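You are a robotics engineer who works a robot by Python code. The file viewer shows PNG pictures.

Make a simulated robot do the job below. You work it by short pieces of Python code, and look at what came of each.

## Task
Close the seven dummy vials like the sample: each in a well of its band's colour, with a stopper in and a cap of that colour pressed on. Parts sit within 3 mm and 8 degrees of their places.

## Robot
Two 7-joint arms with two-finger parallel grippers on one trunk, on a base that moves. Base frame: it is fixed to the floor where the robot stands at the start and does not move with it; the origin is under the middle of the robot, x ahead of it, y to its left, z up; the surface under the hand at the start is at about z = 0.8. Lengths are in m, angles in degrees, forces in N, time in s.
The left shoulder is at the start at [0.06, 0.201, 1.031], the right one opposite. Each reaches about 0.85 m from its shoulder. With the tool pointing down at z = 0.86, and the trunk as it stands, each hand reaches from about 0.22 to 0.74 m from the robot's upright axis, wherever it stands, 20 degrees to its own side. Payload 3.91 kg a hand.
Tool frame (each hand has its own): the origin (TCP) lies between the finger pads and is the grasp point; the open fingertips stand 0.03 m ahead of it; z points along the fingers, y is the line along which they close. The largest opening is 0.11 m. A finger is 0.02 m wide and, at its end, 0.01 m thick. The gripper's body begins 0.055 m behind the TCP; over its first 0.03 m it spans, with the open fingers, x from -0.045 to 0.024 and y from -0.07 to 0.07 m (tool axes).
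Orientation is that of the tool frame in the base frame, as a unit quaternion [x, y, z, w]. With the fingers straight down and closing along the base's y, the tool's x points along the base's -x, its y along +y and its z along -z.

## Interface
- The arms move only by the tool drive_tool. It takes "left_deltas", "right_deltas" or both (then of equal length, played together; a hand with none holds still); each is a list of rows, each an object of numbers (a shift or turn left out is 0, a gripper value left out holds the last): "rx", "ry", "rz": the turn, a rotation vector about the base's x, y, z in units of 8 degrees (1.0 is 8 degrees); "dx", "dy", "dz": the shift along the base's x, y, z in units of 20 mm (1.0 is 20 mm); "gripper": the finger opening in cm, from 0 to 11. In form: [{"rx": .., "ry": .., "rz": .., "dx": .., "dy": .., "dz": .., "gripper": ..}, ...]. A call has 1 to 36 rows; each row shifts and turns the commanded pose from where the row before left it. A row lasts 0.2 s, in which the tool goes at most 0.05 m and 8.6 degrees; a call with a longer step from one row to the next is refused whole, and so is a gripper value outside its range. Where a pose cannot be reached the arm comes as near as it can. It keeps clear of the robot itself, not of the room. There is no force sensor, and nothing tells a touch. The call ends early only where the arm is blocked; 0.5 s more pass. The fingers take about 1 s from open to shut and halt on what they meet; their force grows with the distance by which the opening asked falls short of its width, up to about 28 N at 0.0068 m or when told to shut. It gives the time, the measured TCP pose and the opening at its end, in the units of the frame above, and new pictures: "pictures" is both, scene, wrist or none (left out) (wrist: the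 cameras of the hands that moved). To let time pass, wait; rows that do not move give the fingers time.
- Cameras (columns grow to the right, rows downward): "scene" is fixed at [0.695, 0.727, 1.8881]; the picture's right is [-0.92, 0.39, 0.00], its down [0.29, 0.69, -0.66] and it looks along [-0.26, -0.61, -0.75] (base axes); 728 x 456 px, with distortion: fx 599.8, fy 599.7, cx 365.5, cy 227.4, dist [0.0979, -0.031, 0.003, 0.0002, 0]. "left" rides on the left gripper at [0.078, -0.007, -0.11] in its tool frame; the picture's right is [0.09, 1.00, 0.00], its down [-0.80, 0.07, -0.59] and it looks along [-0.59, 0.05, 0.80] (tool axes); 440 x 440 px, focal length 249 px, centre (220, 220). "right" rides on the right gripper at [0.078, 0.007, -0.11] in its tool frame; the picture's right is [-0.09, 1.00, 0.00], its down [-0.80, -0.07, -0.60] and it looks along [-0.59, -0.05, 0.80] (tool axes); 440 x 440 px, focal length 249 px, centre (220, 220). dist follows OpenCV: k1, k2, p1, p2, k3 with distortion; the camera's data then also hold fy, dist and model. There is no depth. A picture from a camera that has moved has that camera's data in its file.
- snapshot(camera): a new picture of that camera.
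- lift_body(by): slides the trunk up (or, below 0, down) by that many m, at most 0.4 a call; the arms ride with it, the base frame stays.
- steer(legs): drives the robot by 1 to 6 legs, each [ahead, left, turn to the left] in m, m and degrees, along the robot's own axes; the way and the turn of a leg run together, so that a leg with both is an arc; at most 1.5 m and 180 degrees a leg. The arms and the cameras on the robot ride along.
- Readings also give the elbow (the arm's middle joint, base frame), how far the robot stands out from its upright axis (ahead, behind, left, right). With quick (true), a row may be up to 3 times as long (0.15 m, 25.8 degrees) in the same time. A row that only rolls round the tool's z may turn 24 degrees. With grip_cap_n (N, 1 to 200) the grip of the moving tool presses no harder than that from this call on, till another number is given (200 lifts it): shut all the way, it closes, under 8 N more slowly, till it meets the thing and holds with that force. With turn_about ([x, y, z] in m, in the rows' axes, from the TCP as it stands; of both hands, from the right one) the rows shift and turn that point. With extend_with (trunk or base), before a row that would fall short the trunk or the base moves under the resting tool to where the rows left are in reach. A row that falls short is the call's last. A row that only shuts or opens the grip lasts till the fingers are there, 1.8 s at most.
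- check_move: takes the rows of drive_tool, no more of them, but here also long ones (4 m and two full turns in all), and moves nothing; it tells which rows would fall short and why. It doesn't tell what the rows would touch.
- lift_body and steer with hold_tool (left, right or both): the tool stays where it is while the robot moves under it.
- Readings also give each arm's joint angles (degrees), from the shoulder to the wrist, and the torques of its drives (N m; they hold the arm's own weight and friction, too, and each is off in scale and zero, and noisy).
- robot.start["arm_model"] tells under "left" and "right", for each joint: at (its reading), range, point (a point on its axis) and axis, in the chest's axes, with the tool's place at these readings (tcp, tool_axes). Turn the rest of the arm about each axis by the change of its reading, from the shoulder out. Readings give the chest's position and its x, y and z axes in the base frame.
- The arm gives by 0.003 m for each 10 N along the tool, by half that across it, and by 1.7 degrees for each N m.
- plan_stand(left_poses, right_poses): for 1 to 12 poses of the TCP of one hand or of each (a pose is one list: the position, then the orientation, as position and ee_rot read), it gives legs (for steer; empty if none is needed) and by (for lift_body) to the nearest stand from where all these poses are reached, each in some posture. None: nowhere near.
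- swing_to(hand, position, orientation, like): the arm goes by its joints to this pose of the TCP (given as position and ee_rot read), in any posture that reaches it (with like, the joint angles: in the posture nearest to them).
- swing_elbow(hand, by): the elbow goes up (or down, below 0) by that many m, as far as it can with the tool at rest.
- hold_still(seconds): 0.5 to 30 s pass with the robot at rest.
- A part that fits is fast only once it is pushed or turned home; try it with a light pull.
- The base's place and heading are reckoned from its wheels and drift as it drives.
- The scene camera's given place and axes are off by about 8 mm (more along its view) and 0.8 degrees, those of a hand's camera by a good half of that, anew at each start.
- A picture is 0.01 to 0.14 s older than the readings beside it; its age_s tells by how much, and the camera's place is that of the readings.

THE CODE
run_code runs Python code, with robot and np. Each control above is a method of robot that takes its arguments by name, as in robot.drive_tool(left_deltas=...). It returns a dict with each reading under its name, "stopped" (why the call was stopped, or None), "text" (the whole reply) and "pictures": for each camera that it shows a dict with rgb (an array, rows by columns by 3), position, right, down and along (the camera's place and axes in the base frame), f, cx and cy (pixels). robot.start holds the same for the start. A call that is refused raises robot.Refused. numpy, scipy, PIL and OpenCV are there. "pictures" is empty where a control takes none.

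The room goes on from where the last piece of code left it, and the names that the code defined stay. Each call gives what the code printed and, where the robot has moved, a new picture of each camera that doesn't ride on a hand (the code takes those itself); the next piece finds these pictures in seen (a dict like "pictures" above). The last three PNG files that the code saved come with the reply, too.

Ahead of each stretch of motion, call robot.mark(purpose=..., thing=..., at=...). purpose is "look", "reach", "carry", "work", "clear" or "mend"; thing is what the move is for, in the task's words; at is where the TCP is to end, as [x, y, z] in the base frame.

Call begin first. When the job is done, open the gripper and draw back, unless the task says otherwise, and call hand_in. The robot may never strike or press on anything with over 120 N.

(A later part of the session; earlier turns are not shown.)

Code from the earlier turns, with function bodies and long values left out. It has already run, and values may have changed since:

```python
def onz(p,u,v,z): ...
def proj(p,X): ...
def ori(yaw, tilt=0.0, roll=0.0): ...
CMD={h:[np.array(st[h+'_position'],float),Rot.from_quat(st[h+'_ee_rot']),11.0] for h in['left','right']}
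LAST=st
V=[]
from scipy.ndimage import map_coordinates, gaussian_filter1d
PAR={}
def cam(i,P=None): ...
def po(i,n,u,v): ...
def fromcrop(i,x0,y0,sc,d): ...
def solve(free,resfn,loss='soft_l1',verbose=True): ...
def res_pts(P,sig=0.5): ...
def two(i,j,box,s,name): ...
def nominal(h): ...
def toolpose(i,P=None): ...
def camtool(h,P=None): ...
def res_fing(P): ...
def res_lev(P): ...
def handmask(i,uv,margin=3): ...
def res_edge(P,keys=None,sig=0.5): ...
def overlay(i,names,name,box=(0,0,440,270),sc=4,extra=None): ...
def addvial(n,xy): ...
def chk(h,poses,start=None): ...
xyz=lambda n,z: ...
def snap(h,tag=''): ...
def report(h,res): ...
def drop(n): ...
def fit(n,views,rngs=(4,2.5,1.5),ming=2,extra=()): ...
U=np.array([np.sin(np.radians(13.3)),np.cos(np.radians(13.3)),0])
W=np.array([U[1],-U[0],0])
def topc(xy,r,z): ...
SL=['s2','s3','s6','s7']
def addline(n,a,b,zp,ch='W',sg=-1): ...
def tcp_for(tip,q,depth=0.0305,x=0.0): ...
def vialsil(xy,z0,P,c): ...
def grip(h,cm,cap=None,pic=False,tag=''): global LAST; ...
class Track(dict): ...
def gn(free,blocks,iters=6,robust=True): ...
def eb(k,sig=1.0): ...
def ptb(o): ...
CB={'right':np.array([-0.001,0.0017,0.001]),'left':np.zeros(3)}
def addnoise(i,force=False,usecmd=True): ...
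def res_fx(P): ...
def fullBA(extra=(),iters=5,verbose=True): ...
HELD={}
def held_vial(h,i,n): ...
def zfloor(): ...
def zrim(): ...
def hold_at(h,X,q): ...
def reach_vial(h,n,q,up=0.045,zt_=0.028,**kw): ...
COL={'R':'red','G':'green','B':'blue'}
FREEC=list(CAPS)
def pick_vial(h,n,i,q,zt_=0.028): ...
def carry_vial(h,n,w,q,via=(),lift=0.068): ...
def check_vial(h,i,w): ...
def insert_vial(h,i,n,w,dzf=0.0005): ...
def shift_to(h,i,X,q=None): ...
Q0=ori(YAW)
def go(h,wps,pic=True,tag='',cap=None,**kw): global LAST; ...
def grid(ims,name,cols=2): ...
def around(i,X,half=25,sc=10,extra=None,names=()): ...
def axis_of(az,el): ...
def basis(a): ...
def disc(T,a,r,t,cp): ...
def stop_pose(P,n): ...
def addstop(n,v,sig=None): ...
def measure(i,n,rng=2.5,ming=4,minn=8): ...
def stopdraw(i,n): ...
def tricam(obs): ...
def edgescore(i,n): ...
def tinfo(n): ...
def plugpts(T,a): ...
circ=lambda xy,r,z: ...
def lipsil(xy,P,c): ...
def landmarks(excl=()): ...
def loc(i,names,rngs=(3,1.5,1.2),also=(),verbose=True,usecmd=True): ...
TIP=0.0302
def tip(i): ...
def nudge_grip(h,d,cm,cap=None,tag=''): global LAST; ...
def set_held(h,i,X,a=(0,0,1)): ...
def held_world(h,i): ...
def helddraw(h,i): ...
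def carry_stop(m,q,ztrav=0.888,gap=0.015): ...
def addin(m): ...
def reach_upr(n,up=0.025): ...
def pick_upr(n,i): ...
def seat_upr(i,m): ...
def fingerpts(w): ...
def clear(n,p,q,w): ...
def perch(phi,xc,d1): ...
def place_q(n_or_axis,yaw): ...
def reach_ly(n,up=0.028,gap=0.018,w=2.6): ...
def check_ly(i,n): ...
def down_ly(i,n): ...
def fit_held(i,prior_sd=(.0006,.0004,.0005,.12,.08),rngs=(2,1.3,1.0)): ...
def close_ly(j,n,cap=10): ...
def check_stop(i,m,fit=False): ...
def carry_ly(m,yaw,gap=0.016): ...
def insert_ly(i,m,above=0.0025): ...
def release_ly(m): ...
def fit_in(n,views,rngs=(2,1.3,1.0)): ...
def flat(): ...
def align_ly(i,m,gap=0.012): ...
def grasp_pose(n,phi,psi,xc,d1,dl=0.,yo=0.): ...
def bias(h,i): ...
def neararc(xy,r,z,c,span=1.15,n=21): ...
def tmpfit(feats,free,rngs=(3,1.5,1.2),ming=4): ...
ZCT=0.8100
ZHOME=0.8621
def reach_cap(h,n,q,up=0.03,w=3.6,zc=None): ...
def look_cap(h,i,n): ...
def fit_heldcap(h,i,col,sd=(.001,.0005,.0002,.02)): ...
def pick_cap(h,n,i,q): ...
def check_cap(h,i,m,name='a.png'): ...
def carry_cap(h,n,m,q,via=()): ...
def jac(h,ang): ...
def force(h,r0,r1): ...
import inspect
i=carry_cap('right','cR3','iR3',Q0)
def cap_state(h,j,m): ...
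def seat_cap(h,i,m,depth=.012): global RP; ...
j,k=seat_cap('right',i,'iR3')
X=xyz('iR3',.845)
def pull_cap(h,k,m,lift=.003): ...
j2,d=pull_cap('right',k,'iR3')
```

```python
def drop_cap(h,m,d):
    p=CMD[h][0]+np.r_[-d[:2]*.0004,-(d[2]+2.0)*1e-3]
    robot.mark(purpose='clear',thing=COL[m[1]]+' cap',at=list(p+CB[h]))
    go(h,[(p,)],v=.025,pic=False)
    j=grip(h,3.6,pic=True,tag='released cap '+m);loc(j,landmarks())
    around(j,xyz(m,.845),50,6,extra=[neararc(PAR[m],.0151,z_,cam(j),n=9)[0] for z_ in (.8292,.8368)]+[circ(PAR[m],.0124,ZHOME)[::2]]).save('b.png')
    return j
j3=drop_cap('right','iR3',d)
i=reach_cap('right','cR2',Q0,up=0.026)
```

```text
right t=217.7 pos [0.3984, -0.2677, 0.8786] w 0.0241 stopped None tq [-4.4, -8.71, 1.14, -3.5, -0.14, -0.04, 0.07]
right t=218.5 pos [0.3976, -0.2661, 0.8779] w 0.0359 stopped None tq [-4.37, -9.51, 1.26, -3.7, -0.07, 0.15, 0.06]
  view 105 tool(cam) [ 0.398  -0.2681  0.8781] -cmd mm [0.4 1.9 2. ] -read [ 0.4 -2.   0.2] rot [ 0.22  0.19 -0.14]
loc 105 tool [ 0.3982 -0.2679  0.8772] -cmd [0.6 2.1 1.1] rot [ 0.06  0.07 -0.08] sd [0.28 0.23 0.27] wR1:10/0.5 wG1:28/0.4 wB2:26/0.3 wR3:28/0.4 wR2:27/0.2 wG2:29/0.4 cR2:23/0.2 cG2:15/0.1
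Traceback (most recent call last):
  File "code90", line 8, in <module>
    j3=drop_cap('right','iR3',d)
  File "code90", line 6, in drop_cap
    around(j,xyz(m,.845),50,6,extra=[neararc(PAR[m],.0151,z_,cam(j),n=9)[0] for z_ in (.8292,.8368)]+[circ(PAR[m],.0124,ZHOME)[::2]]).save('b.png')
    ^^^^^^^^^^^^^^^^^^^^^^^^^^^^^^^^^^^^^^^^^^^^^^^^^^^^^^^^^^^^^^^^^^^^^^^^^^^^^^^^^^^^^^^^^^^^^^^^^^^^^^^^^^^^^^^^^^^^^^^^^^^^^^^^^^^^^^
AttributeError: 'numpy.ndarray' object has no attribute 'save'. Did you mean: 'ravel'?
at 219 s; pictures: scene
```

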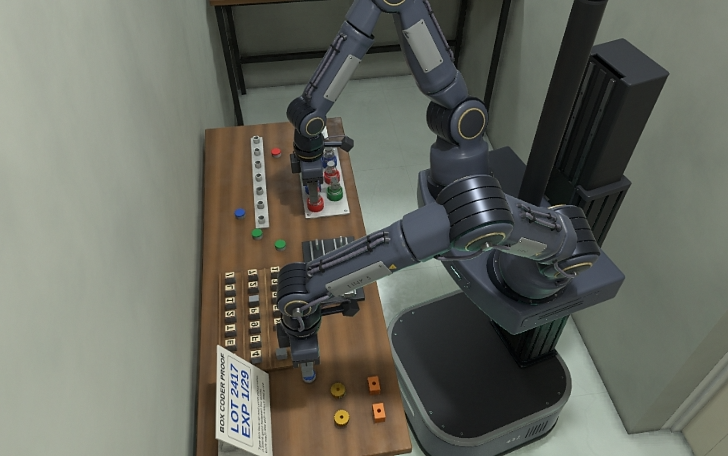

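```python
def relpic(j,m):
    grid([around(j,xyz(m,.845),50,6,extra=[neararc(PAR[m],.0151,z_,cam(j),n=9)[0] for z_ in (.8292,.8368)]+[circ(PAR[m],.0124,ZHOME)[::2]])],'b.png',1)
def drop_cap(h,m,d):
    p=CMD[h][0]+np.r_[-d[:2]*.0004,-(d[2]+2.0)*1e-3]
    robot.mark(purpose='clear',thing=COL[m[1]]+' cap',at=list(p+CB[h]))
    go(h,[(p,)],v=.025,pic=False)
    j=grip(h,3.6,pic=True,tag='released cap '+m);loc(j,landmarks());relpic(j,m)
    return j
relpic(105,'iR3')
i=reach_cap('right','cG2',Q0,up=0.028)
```

```text
right t=221.2 pos [0.5144, -0.1752, 0.8541] w 0.0359 stopped None tq [-5.24, -12.87, 1.15, -4.55, -0.1, -0.01, -0.01]
  view 106 tool(cam) [ 0.516  -0.1767  0.8514] -cmd mm [ 0.4  3.5 -0.6] -read [ 1.6 -1.5 -2.7] rot [ 0.12  0.06 -0.12]
loc 106 tool [ 0.5154 -0.1768  0.8523] -cmd [-0.3  3.4  0.3] rot [ 0.09  0.04 -0.02] sd [0.37 0.38 0.39] wR3:10/0.1 s6:36/0.3 s7:36/0.3
cG2 [ 0.514  -0.1787] sd [0.0001 0.0001] n [36] rms 0.18
moved mm [-0.4462  0.1086] tip - cap top [ 1.3635  1.9812 12.0722]
at 221 s; pictures: scene, b.png, c.png
```

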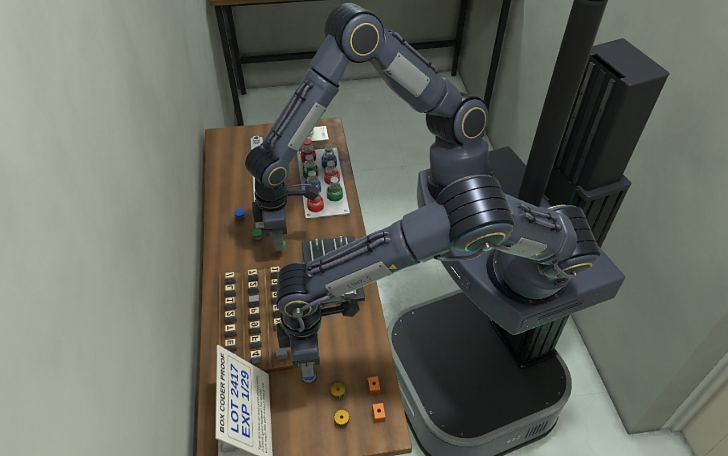

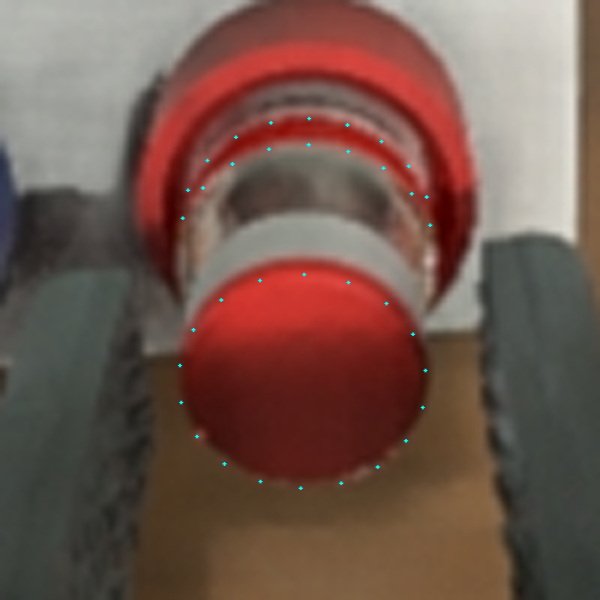

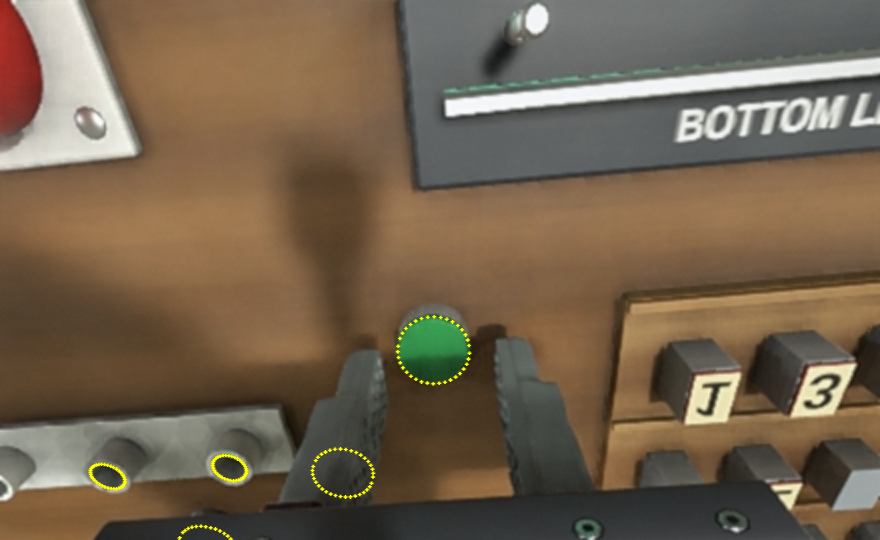

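```python
k=pick_cap('right','cG2',i,Q0)
i=carry_cap('right','cG2','iG2',Q0)
```

```text
right t=222.4 pos [0.5148, -0.1778, 0.8324] w 0.0359 stopped None tq [-5.7, -13.39, 1.05, -3.64, -0.13, 0.0, 0.04]
right t=223.2 pos [0.5148, -0.1774, 0.8326] w 0.0243 stopped None tq [-5.76, -13.48, 1.04, -3.99, -0.12, 0.05, 0.03]
  view 107 tool(cam) [ 0.5134 -0.1793  0.8307] -cmd mm [-1.1  2.3  0.7] -read [-1.4 -1.9 -1.9] rot [ 0.03  0.18 -0.19]
loc 107 tool [ 0.5145 -0.1785  0.8303] -cmd [-0.   3.2  0.3] rot [ 0.09  0.08 -0.05] sd [0.45 0.56 0.55] s6:14/0.2 s7:16/0.2
held [ 0.0004 -0.0004  0.0203] [ 0.0017  0.0011 -1.    ]
held cap [ 0.23  0.09 20.32] tilt -0.7 n 24 rms 0.19
right t=226.3 pos [0.3367, -0.2843, 0.8954] w 0.0242 stopped None tq [-2.65, -6.38, 0.99, -3.36, -0.17, 0.0, 0.07]
  view 108 tool(cam) [ 0.3385 -0.2847  0.8942] -cmd mm [ 0.5  0.5 -0.5] -read [ 1.8 -0.4 -1.2] rot [ 0.06  0.18 -0.09]
loc 108 tool [ 0.3378 -0.285   0.8957] -cmd [-0.2  0.2  0.9] rot [-0.02  0.05 -0.05] sd [0.37 0.35 0.43] wR1:21/0.2 wG1:16/0.5 wB1:28/0.4 wR2:25/0.2 wG2:23/0.3
held cap [ 0.27  0.19 20.65] tilt -1.3 n 24 rms 0.35
cap top - home mm [ 0.9446 -1.1837 13.2296] refit [ 0.9312 -1.0795 12.9049]
at 226 s; pictures: scene, a.png
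```

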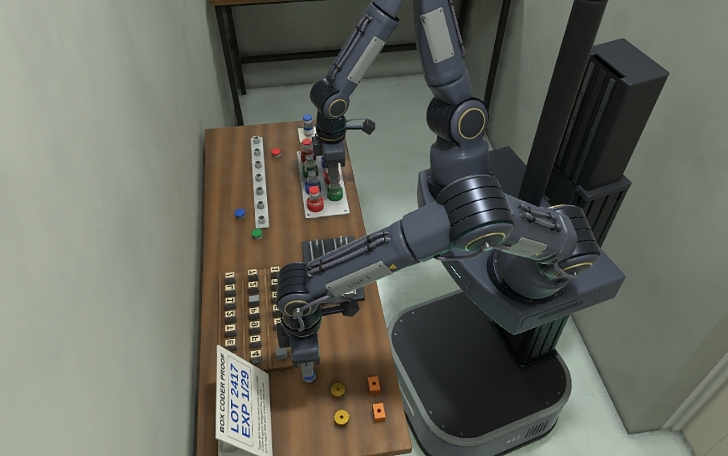

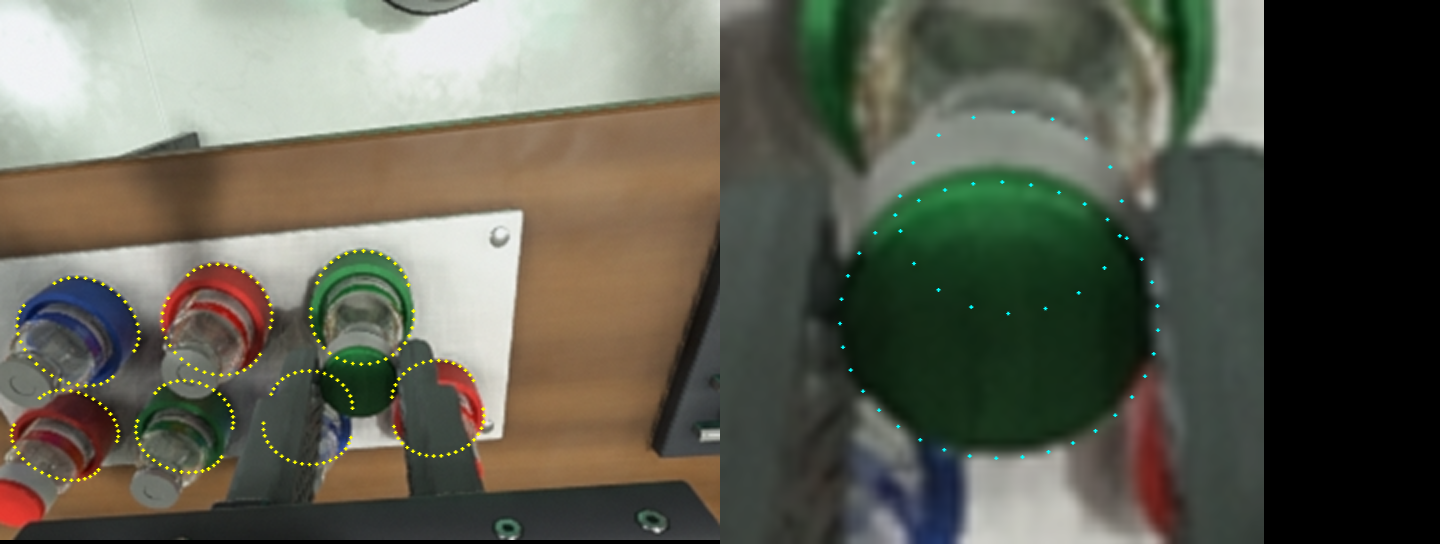

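```python
def seat_cap(h,i,m,depth=.012,ex=(-.0007,-.0004)):
    global RP
    tg=shift_to(h,i,xyz(m,ZHOME-0.001))+np.r_[ex,0]
    robot.mark(purpose='work',thing=COL[m[1]]+' cap',at=list(tg+CB[h]))
    r0=LAST;p=CMD[h][0]
    j=go(h,[(np.r_[tg[:2],p[2]-.002],),(tg,)],v=[.012,.02],blend=.002,tag='on '+m)
    d,hc=cap_state(h,j,m);F=force(h,r0,LAST);print('F',F)
    if abs(d[2])>1.8 or np.abs(d[:2]).max()>2.2: print('NOT SEATED');return j,None
    RP=LAST
    k=go(h,[(CMD[h][0]-[0,0,depth],)],v=.02,tag='press '+m)
    cap_state(h,k,m);print('F',force(h,RP,LAST))
    return j,k
j,k=seat_cap('right',i,'iG2')
X=xyz('iG2',.845)
grid([around(v_,X,50,6) for v_ in (j,k) if v_],'b.png')
if k: j2,d=pull_cap('right',k,'iG2',lift=.002)
```

```text
right t=227.9 pos [0.3365, -0.2812, 0.8838] w 0.0242 stopped None tq [-1.97, -5.09, 0.34, -1.33, -0.18, 0.12, 0.06]
  view 109 tool(cam) [ 0.3356 -0.2837  0.8829] -cmd mm [-1.1  1.   2.5] -read [-0.9 -2.5 -0.9] rot [ 0.08  0.15 -0.18]
loc 109 tool [ 0.3365 -0.2834  0.8825] -cmd [-0.1  1.3  2.1] rot [ 0.01  0.05 -0.06] sd [0.35 0.34 0.4 ] wR1:23/0.4 wG1:15/0.5 wB2:8/0.3 wB1:28/0.2 wR2:25/0.3 wG2:17/0.2
held cap [ 0.07  0.07 20.8 ] tilt -0.6 n 24 rms 0.29
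cap top - home mm [-0.2   0.3  -0.42] slip mm -0.48
F [ 1.5304 -0.0966  5.5829]
right t=229.3 pos [0.3372, -0.2826, 0.8761] w 0.0246 stopped None tq [-0.87, -2.35, 0.14, 0.2, 0.05, -0.18, -0.03]
  view 110 tool(cam) [ 0.337  -0.2825  0.8756] -cmd mm [0.3 2.2 7.2] -read [-0.2  0.1 -0.5] rot [ 0.12 -0.02 -0.21]
loc 110 tool [ 0.3371 -0.2834  0.875 ] -cmd [0.5 1.3 6.6] rot [-0.03 -0.07 -0.12] sd [0.34 0.34 0.43] wR1:20/0.4 wG1:12/0.3 wB1:28/0.3 wR2:27/0.3 wG2:15/0.2
Traceback (most recent call last):
  File "code79", line 13, in fit_heldcap
    measure(i,'hc',rng=rg,ming=2);gn(['hc'],[eb((i,'hc'),.5)])
                                  ~~^^^^^^^^^^^^^^^^^^^^^^^^^^
  File "code21", line 13, in gn
    T=Track(PAR);b(T);deps.append([n for n in T.used if n in idx])
                 ~^^^
  File "code21", line 35, in <lambda>
    def eb(k,sig=1.0): return lambda P:res_edge(P,[k],sig)
                                       ~~~~~~~~^^^^^^^^^^^
  File "code11", line 38, in res_edge
    e,nn,ok=EO[(i,n)];X,_=FE[n][0](P,cs[i]);o.append(((proj(cs[i],X[ok])-e)*nn).sum(1)/sig)
            ~~^^^^^^^
KeyError: (110, 'hc')
at 229 s; pictures: scene
```

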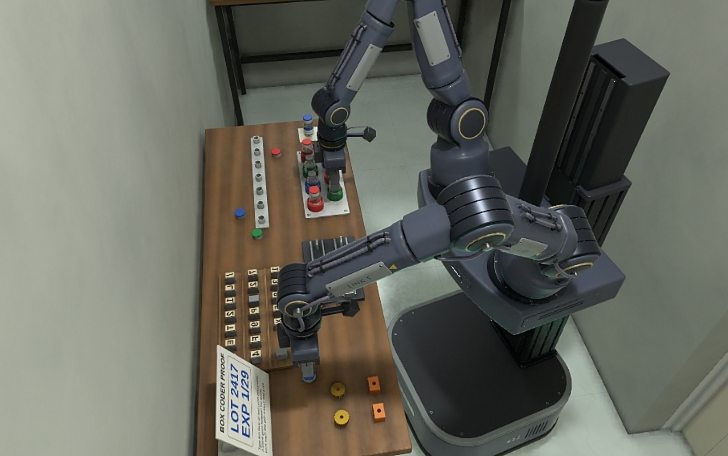

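```python
def cap_state(h,j,m):
    loc(j,landmarks());H0=HELD[h].copy();t,Rm=toolpose(j)
    try:
        zg=(Rm.T@(xyz(m,ZHOME-.0015)-t))[2]
        if 'press' in V[j].get('tag',''): HELD[h]=np.r_[H0[:2],min(H0[2],zg)]
        hc=fit_heldcap(h,j,m[1],(.0005,.0004,.002,.02))
    except Exception:
        HELD[h]=H0;raise
    HELD[h]=hc.copy() if 'press' in V[j].get('tag','') else H0
    d=(t+Rm@hc-xyz(m,ZHOME))*1e3
    print('cap top - home mm',np.round(d,2),'slip mm %.2f'%((H0[2]-hc[2])*1e3));return d,hc
j,k=109,110
print(V[k].get('tag'))
cap_state('right',k,'iG2');print('F',force('right',RP,LAST))
X=xyz('iG2',.845)
grid([around(v_,X,50,8) for v_ in (j,k) if v_],'b.png')
```

```text
press iG2
loc 110 tool [ 0.3371 -0.2834  0.875 ] -cmd [0.5 1.3 6.6] rot [-0.02 -0.07 -0.13] sd [0.33 0.32 0.35] wR1:22/0.4 wG1:16/0.3 wR3:17/0.3 wB1:28/0.3 wR2:27/0.3 wG2:18/0.3
held cap [ 0.1  -0.15 13.85] tilt -0.1 n 26 rms 0.42
cap top - home mm [ 0.39  0.09 -0.95] slip mm 6.48
F [-1.1169 -0.8929 11.5316]
at 229 s; pictures: b.png
```

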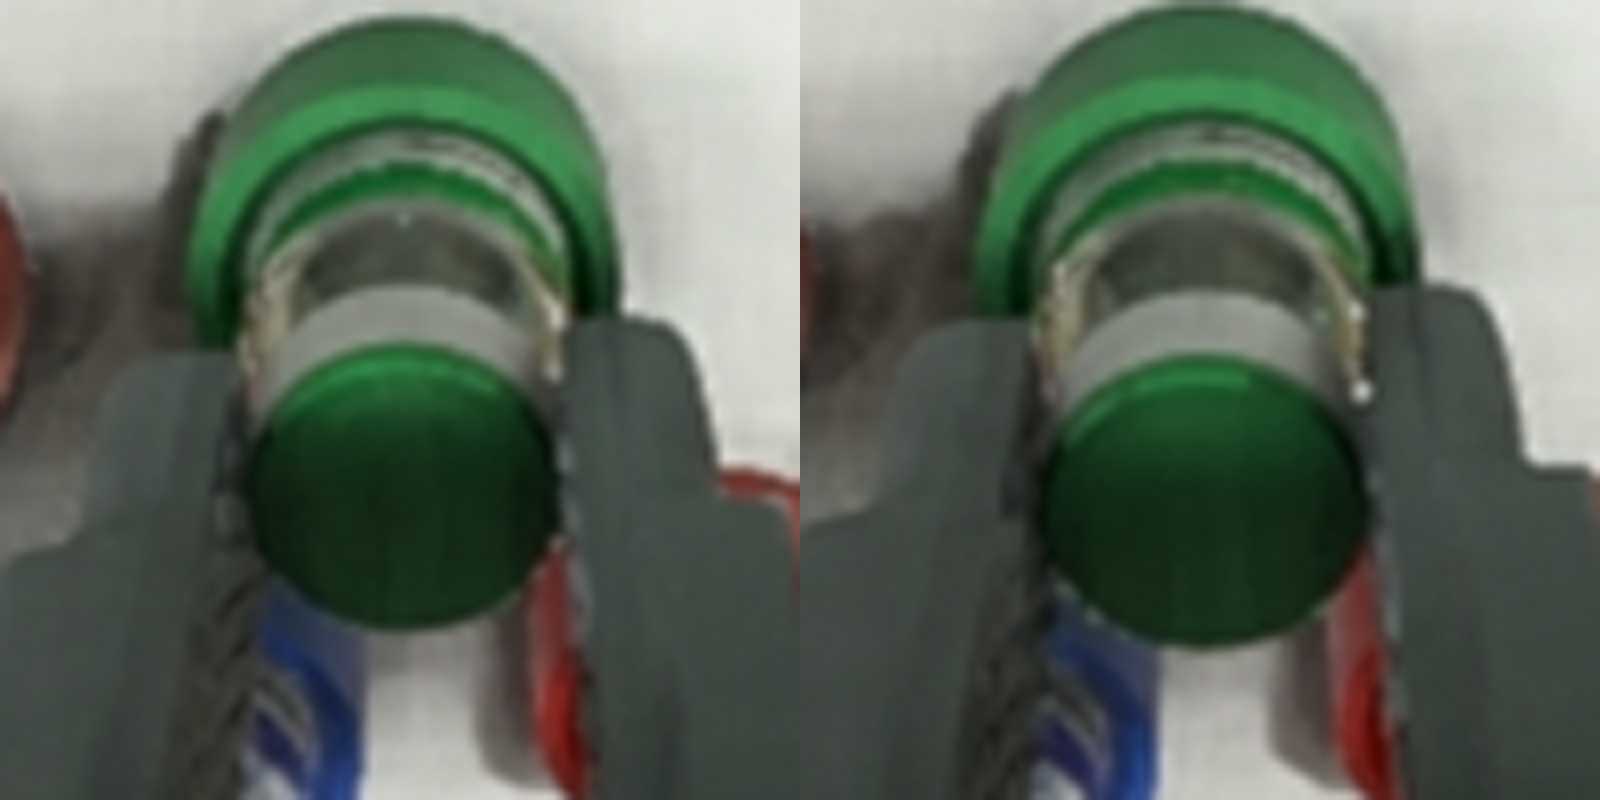

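```python
j2,d=pull_cap('right',k,'iG2',lift=.003)
```

```text
right t=230.3 pos [0.3366, -0.2832, 0.8782] w 0.0245 stopped None tq [-2.45, -7.02, 1.14, -2.81, -0.02, 0.5, -0.01]
  view 111 tool(cam) [ 0.3365 -0.2833  0.878 ] -cmd mm [-0.2  1.5  0.2] -read [-0.1 -0.1 -0.2] rot [ 0.03  0.05 -0.12]
loc 111 tool [ 0.3367 -0.2837  0.8772] -cmd [ 0.   1.  -0.6] rot [ 0.05  0.02 -0.05] sd [0.35 0.34 0.43] wR1:22/0.4 wG1:12/0.3 wB1:28/0.4 wR2:25/0.2 wG2:15/0.3
held cap [-0.   -0.06 13.95] tilt -0.4 n 24 rms 0.44
cap top - home mm [ 0.03 -0.11  1.16] slip mm -0.10
at 230 s; pictures: scene, a.png
```

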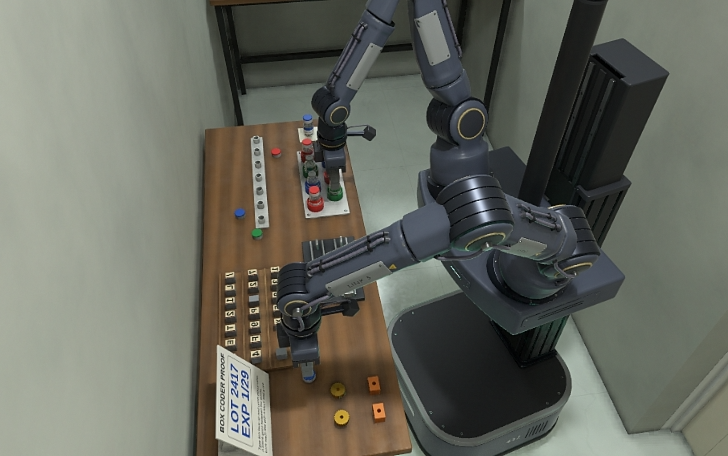

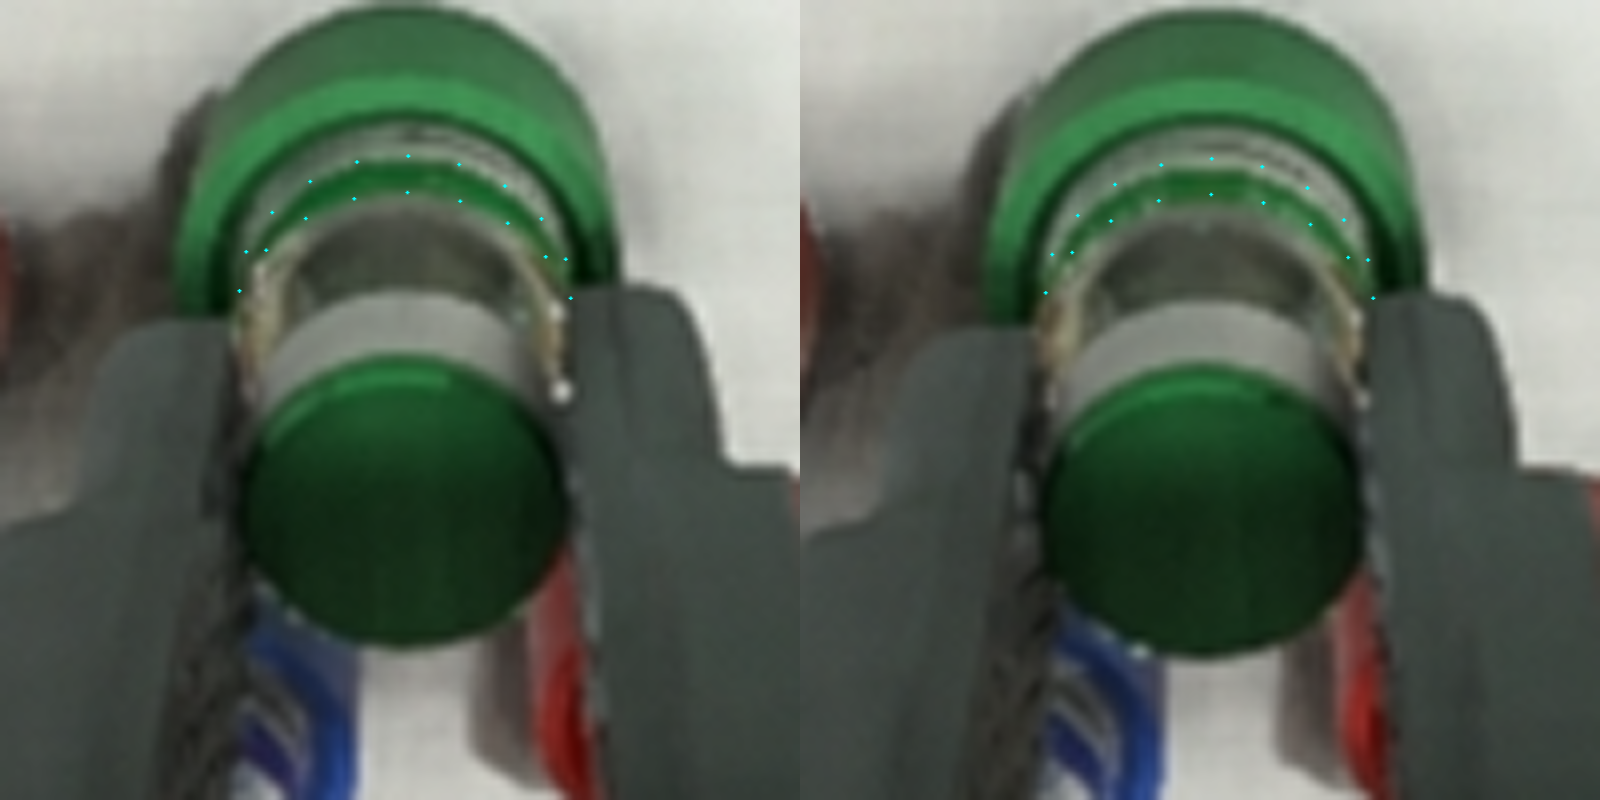

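```python
def rowshift(k,j,X,hw=8,hh=5):
    u=proj(cam(k),X)[0]
    A=V[k]['p']['rgb'].astype(float);B=V[j]['p']['rgb'].astype(float)
    yy,xx=np.mgrid[-hh:hh+.1:.5,-hw:hw+.1:.5]
    def smp(I,dx,dy):
        Z=np.stack([map_coordinates(I[...,c],[u[1]+yy+dy,u[0]+xx+dx],order=1) for c in range(3)],-1);Z=Z/Z.mean();return Z
    a=smp(A,0,0);best=min((((smp(B,dx,dy)-a)**2).mean(),dx,dy) for dx in np.arange(-2,2.1,.25) for dy in np.arange(-4,4.01,.1))
    return np.round(best,3)
def follow(k,j,m):
    c=cam(k);d=c['position'][:2]-PAR[m][:2];d/=np.linalg.norm(d)
    Xb=np.r_[PAR[m][:2]+.0151*d,.833];Xw=np.r_[PAR['w'+m[1:]][:2]+.0195*d,.8185];Xc=np.r_[PAR[m][:2]+.0124*d,.856]
    print('band',rowshift(k,j,Xb,12,4),'if left behind',np.round(proj(cam(j),Xb)[0]-proj(cam(k),Xb)[0],2),'| cap',rowshift(k,j,Xc,10,4),'| well',rowshift(k,j,Xw,12,3),np.round(proj(cam(j),Xw)[0]-proj(cam(k),Xw)[0],2))
follow(96,97,'iR1');follow(103,104,'iR3');follow(110,111,'iG2');follow(109,110,'iG2')
```

```text
band [0.053 0.5   0.4  ] if left behind [-1.22 -3.78] | cap [0.001 0.    0.2  ] | well [ 0.002 -2.    -3.   ] [-1.24 -3.1 ]
band [ 0.021 -0.25  -0.1  ] if left behind [-0.29 -2.98] | cap [0.001 0.25  0.2  ] | well [ 0.001 -0.75  -2.4  ] [-0.31 -2.42]
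band [0.013 0.25  0.1  ] if left behind [ 0.63 -0.7 ] | cap [ 0.001 -0.25   0.2  ] | well [ 0.   1.  -0.6] [ 0.6  -0.48]
band [ 0.009 -0.25   3.4  ] if left behind [-0.46  3.38] | cap [ 0.025 -0.5    4.   ] | well [ 0.001 -0.25   2.9  ] [-0.46  2.7 ]
at 230 s; pictures: none, as the robot has not moved
```

```python
j3=drop_cap('right','iG2',d)
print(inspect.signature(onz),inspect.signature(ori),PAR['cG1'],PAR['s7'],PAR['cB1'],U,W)
c=cam(106)
for uv_ in [(283/2,405/2+170),(300/2,456/2+170),(0,424/2+170),(0,500/2+170)]:
    try: 
        X=onz(c,np.array(uv_),.802);print(X,(X[:2]-PAR['cG1'])@U[:2],(X[:2]-PAR['cG1'])@W[:2])
    except Exception as e: print(e)
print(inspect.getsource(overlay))
print((PAR['s7'][:2]-PAR['cG1'])@U[:2],(PAR['s7'][:2]-PAR['cG1'])@W[:2])
```

```text
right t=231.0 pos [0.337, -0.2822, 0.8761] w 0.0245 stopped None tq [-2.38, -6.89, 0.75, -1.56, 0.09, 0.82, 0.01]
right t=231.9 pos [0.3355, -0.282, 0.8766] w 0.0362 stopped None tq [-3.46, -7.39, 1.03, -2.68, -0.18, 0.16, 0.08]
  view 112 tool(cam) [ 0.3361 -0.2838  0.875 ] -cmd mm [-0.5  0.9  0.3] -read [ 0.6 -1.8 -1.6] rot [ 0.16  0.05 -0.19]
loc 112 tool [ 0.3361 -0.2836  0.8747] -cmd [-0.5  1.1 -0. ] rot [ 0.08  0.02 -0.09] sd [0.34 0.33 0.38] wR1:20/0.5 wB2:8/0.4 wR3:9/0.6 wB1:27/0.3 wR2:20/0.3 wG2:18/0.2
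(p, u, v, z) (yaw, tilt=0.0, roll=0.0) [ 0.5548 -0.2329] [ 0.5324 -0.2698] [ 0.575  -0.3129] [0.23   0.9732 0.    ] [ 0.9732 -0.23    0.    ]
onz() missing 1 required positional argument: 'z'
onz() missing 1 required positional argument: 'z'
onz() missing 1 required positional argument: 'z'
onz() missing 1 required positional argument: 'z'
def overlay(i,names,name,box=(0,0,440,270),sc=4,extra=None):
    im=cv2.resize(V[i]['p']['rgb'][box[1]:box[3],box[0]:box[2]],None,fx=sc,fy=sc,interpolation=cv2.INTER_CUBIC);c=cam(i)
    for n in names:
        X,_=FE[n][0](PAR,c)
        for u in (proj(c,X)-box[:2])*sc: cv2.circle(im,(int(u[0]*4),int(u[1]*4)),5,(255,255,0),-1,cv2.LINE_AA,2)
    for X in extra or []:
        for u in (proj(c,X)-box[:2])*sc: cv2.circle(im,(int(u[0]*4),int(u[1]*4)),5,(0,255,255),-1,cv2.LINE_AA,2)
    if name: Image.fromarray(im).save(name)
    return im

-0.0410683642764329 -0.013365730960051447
at 232 s; pictures: scene, b.png
```

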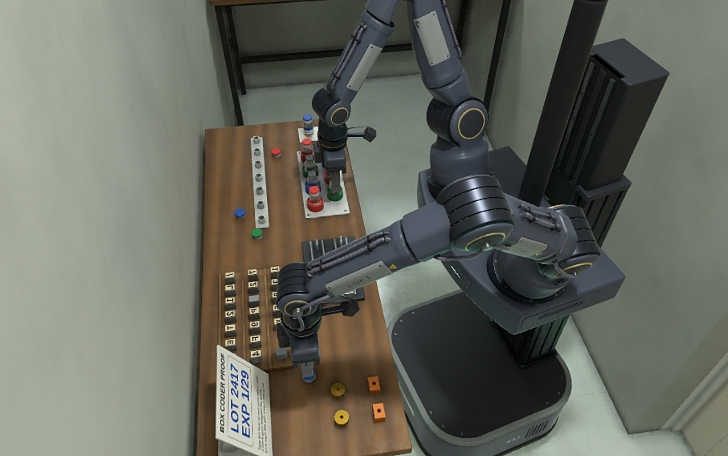

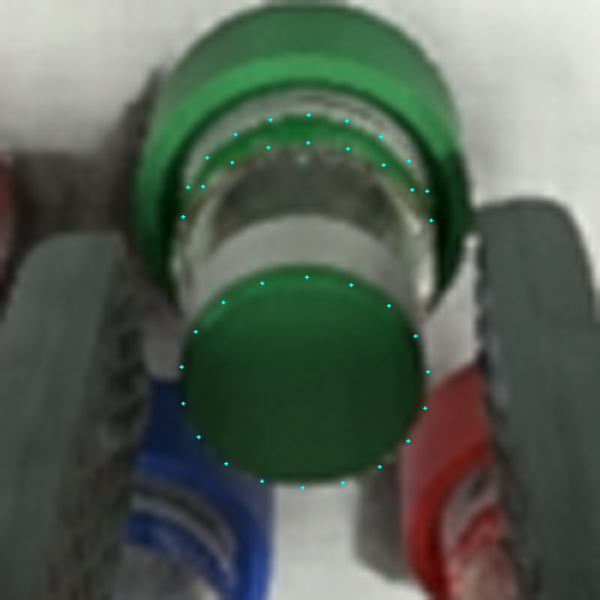

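```python
c=cam(106)
for uv_ in [(283/2,405/2),(300/2,456/2),(0,424/2),(20,498/2),(100,487/2)]:
    X=onz(c,uv_[0],uv_[1],.802);print(X,np.round([(X[:2]-PAR['cG1'])@U[:2],(X[:2]-PAR['cG1'])@W[:2]],4))
for yaw in(-13.3,10,20,25,30,35,45):
    q=ori(yaw);pts=np.array([[sx*.010,sy,0] for sx in(-1,1) for sy in(-.029,-.018,.018,.029)]);Pw=q.apply(pts)
    print(yaw,np.round(np.c_[Pw@U,Pw@W][(Pw@U)<0]*1e3,1).tolist())
g=tcp_for(xyz('cG1',ZCT-.0092),ori(35),TIP)
print(chk('right',[(CMD['right'][0]+[0,0,.03],Q0),(g+[0,0,.075],ori(35)),(g,ori(35))]))
```

```text
[ 0.5205 -0.2436  0.802 ] [-0.0183 -0.0309]
[ 0.5455 -0.2497  0.802 ] [-0.0185 -0.0052]
[ 0.4919 -0.3573  0.802 ] [-0.1355 -0.0326]
[ 0.5296 -0.3739  0.802 ] [-0.143   0.0079]
[ 0.547  -0.3005  0.802 ] [-0.0676  0.008 ]
-13.3 [[-29.0, 10.0], [-18.0, 10.0], [-29.0, -10.0], [-18.0, -10.0]]
10 [[-22.7, 20.7], [-12.6, 16.3], [-30.6, 2.3], [-20.5, -2.1]]
20 [[-18.7, 24.3], [-9.6, 18.2], [-29.7, 7.6], [-20.5, 1.5]]
25 [[-16.6, 25.8], [-7.9, 19.0], [-29.0, 10.1], [-20.3, 3.3]]
30 [[-14.2, 27.2], [-6.2, 19.6], [-28.0, 12.6], [-20.0, 5.1]]
35 [[-11.8, 28.3], [-4.5, 20.1], [-26.8, 15.0], [-19.4, 6.8]]
45 [[-6.7, 29.9], [-1.0, 20.6], [-23.7, 19.4], [-18.0, 10.1]]
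every row is in reach
at 232 s; pictures: scene
```

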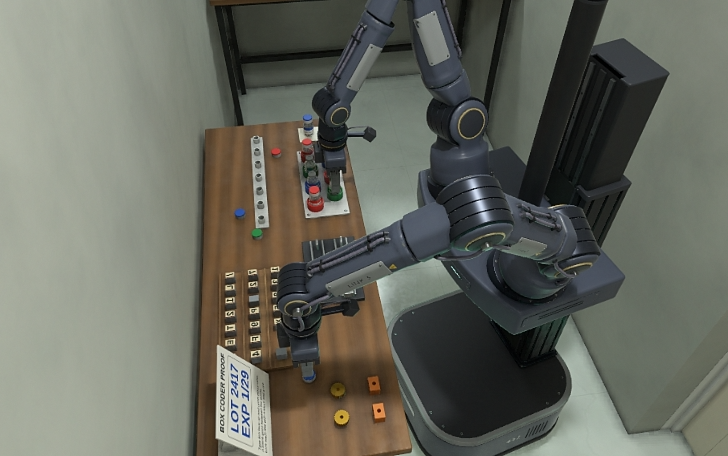

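```python
qG=ori(45)
i=reach_cap('right','cG1',qG,up=0.032)
t,Rm=toolpose(i)
pts=np.array([[sx*.010,sy,TIP] for sx in np.linspace(-1,1,5) for sy in(-.029,-.018,.018,.029)])@Rm.T+t;pts[:,2]=.802
im=overlay(i,FREEC+SL,'c.png',sc=4,box=(100,60,360,270),extra=[pts])
```

```text
right t=235.4 pos [0.5557, -0.2313, 0.8536] w 0.0362 stopped None tq [-6.26, -14.75, 1.8, -4.8, -0.1, 0.03, 0.05]
  view 113 tool(cam) [ 0.5562 -0.2314  0.8534] -cmd mm [0.2 2.9 1.4] -read [ 0.5 -0.1 -0.2] rot [-0.03  0.02  0.02]
loc 113 tool [ 0.5561 -0.2334  0.8537] -cmd [0.1 0.9 1.7] rot [-0.07 -0.02  0.08] sd [0.27 0.28 0.36] cB1:36/0.3 s6:32/0.5 s7:36/0.4
cG1 [ 0.5546 -0.2334] sd [0.0001 0.0001] n [36] rms 0.19
moved mm [-0.1717 -0.4879] tip - cap top [ 1.5128 -0.0184 13.4633]
at 235 s; pictures: scene, c.png
```

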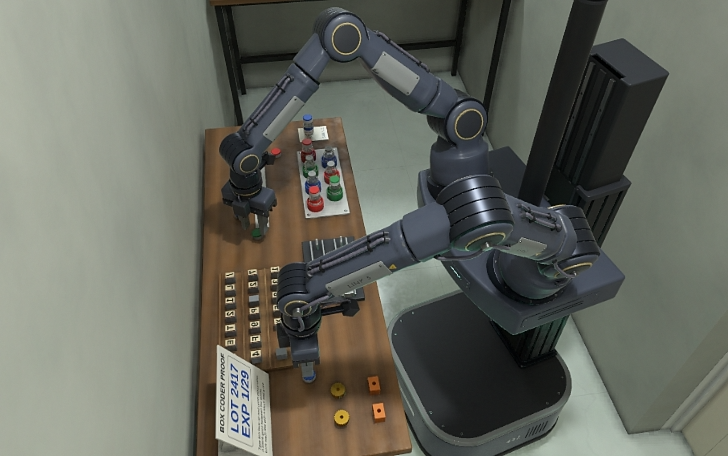

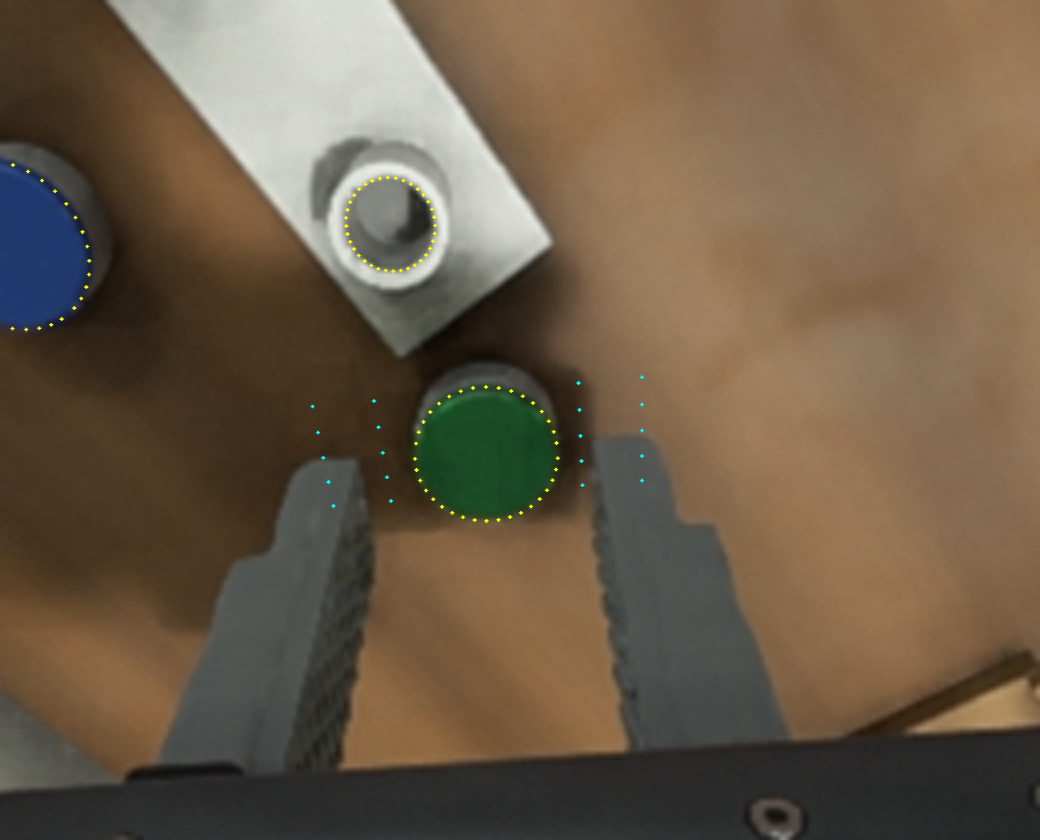

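```python
def pick_cap(h,n,i,q):
    g=tcp_for(xyz(n,ZCT-0.0088),q,TIP)
    go(h,[(g+bias(h,i),q)],v=.05,pic=False)
    k=grip(h,0,cap=200,pic=True,tag='held '+n);FREEC.remove(n);loc(k,landmarks())
    assert .020<LAST[h+'_width']<.0262
    set_held(h,k,xyz(n,ZCT));HELD[h][1]=0;HELD[h]=fit_heldcap(h,k,n[1]);return k
k=pick_cap('right','cG1',i,qG)
i=carry_cap('right','cG1','iG1',Q0)
```

```text
right t=236.6 pos [0.5543, -0.2317, 0.8307] w 0.0362 stopped None tq [-6.05, -14.87, 1.74, -4.54, -0.15, -0.02, 0.02]
right t=237.6 pos [0.5544, -0.2316, 0.8309] w 0.0244 stopped None tq [-6.14, -14.98, 1.83, -4.16, -0.11, 0.08, 0.04]
  view 114 tool(cam) [ 0.5543 -0.2326  0.8303] -cmd mm [-0.5  1.9 -0.1] -read [-0.1 -1.  -0.6] rot [0.   0.09 0.06]
loc 114 tool [ 0.5557 -0.2339  0.8307] -cmd [0.9 0.6 0.3] rot [-0.03  0.01  0.09] sd [0.23 0.24 0.3 ] cB1:36/0.3 s6:27/0.4 s7:36/0.4
held [0.0004 0.0011 0.0207] [ 0.0005 -0.0003 -1.    ]
held cap [ 0.16 -0.03 20.69] tilt -0.9 n 24 rms 0.19
right t=241.1 pos [0.3696, -0.3843, 0.896] w 0.0244 stopped None tq [-3.24, -8.82, 1.13, -4.2, -0.09, 0.1, 0.05]
  view 115 tool(cam) [ 0.3681 -0.3836  0.8955] -cmd mm [-0.6  2.8  0.4] -read [-1.5  0.7 -0.5] rot [-0.14  0.3  -0.01]
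loc 115 tool [ 0.3679 -0.3853  0.8954] -cmd [-0.9  1.1  0.3] rot [-0.16  0.19  0.05] sd [0.31 0.3  0.24] wR1:25/0.3 wG1:22/0.4 wB2:27/0.4 wR3:27/0.3 wB1:26/0.4 wR2:33/0.5 wG2:22/0.5 cR2:24/0.2
held cap [-0.02 -0.07 20.99] tilt -1.1 n 25 rms 0.29
cap top - home mm [ 0.2113 -0.3608 12.5876] refit [ 0.3753 -0.4419 12.2866]
at 241 s; pictures: scene, a.png
```

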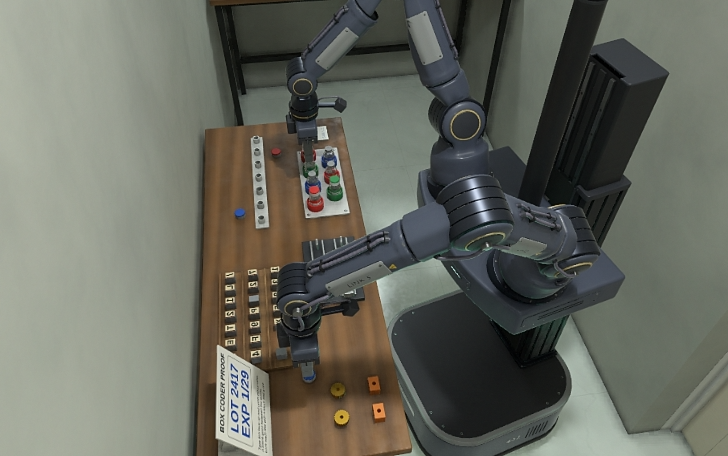

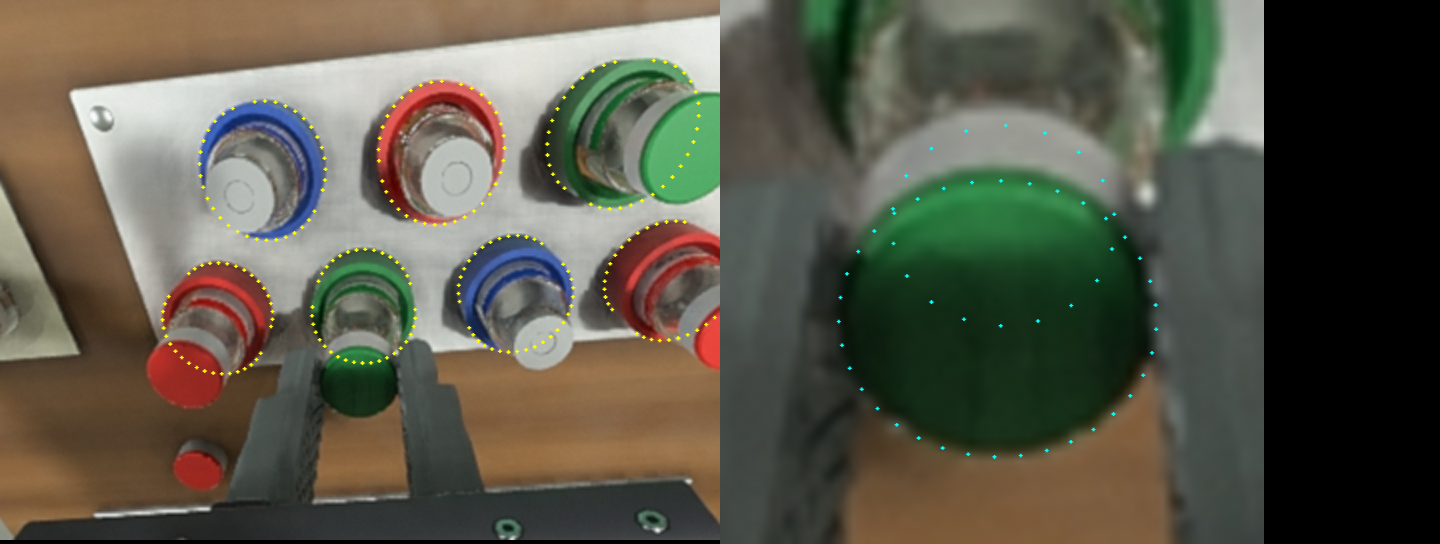

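```python
j,k=seat_cap('right',i,'iG1',depth=.011,ex=(-.0005,-.0003))
X=xyz('iG1',.845)
grid([around(v_,X,50,6) for v_ in (j,k) if v_],'b.png')
if k:
    j2,d=pull_cap('right',k,'iG1',lift=.003);follow(k,j2,'iG1')
```

```text
right t=242.6 pos [0.3683, -0.3835, 0.8842] w 0.0244 stopped None tq [-2.36, -7.81, 0.42, -3.47, -0.29, -0.19, 0.0]
  view 116 tool(cam) [ 0.3687 -0.3851  0.8831] -cmd mm [0.5 1.4 2.3] -read [ 0.4 -1.6 -1.1] rot [-0.    0.25  0.07]
loc 116 tool [ 0.3681 -0.3848  0.8824] -cmd [-0.   1.6  1.6] rot [-0.05  0.14  0.09] sd [0.29 0.29 0.23] wR1:25/0.3 wG1:18/0.5 wB2:28/0.4 wR3:26/0.3 wB1:26/0.5 wR2:32/0.6 wG2:24/0.4 cR2:20/0.2
held cap [-0.24 -0.18 21.4 ] tilt -0.7 n 24 rms 0.26
cap top - home mm [ 0.85 -0.06 -1.15] slip mm -0.71
F [-0.3119  1.5292  4.5575]
right t=243.7 pos [0.3685, -0.3836, 0.8769] w 0.0245 stopped None tq [-1.52, -4.15, -0.61, -0.11, -0.24, -0.16, 0.08]
  view 117 tool(cam) [ 0.3684 -0.3848  0.8772] -cmd mm [0.3 1.6 7.5] -read [-0.1 -1.2  0.3] rot [-0.23  0.12  0.04]
loc 117 tool [ 0.3685 -0.3847  0.8767] -cmd [0.3 1.7 6.9] rot [-0.17  0.03  0.15] sd [0.28 0.28 0.23] wR1:26/0.3 wG1:19/0.5 wB2:28/0.4 wR3:26/0.3 wB1:23/0.3 wR2:29/0.6 wG2:24/0.3 cR2:17/0.3
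held cap [-0.14 -0.22 16.36] tilt -0.5 n 24 rms 0.26
cap top - home mm [ 1.13 -0.01 -1.76] slip mm 4.33
F [ 1.0369 -0.9082 11.6082]
right t=244.9 pos [0.3668, -0.3836, 0.8808] w 0.0244 stopped None tq [-3.61, -9.59, 1.05, -3.96, -0.1, 0.13, 0.03]
  view 118 tool(cam) [ 0.3671 -0.3838  0.8813] -cmd mm [-1.1  2.6  0.9] -read [ 0.3 -0.2  0.5] rot [ 0.31 -0.    0.09]
loc 118 tool [ 0.3676 -0.3848  0.8798] -cmd [-0.5  1.6 -0.6] rot [0.16 0.01 0.08] sd [0.29 0.29 0.23] wR1:26/0.3 wG1:19/0.4 wB2:28/0.5 wR3:26/0.3 wB1:27/0.4 wR2:28/0.6 wG2:21/0.4 cR2:19/0.3
held cap [-0.36 -0.29 16.67] tilt -0.3 n 24 rms 0.19
cap top - home mm [ 0.5  -0.15  1.02] slip mm -0.31
band [ 0.015 -0.25   0.1  ] if left behind [ 0.25 -0.6 ] | cap [0.  0.  0.1] | well [ 0.   0.5 -0.2] [ 0.1  -0.29]
at 245 s; pictures: scene, b.png, a.png
```

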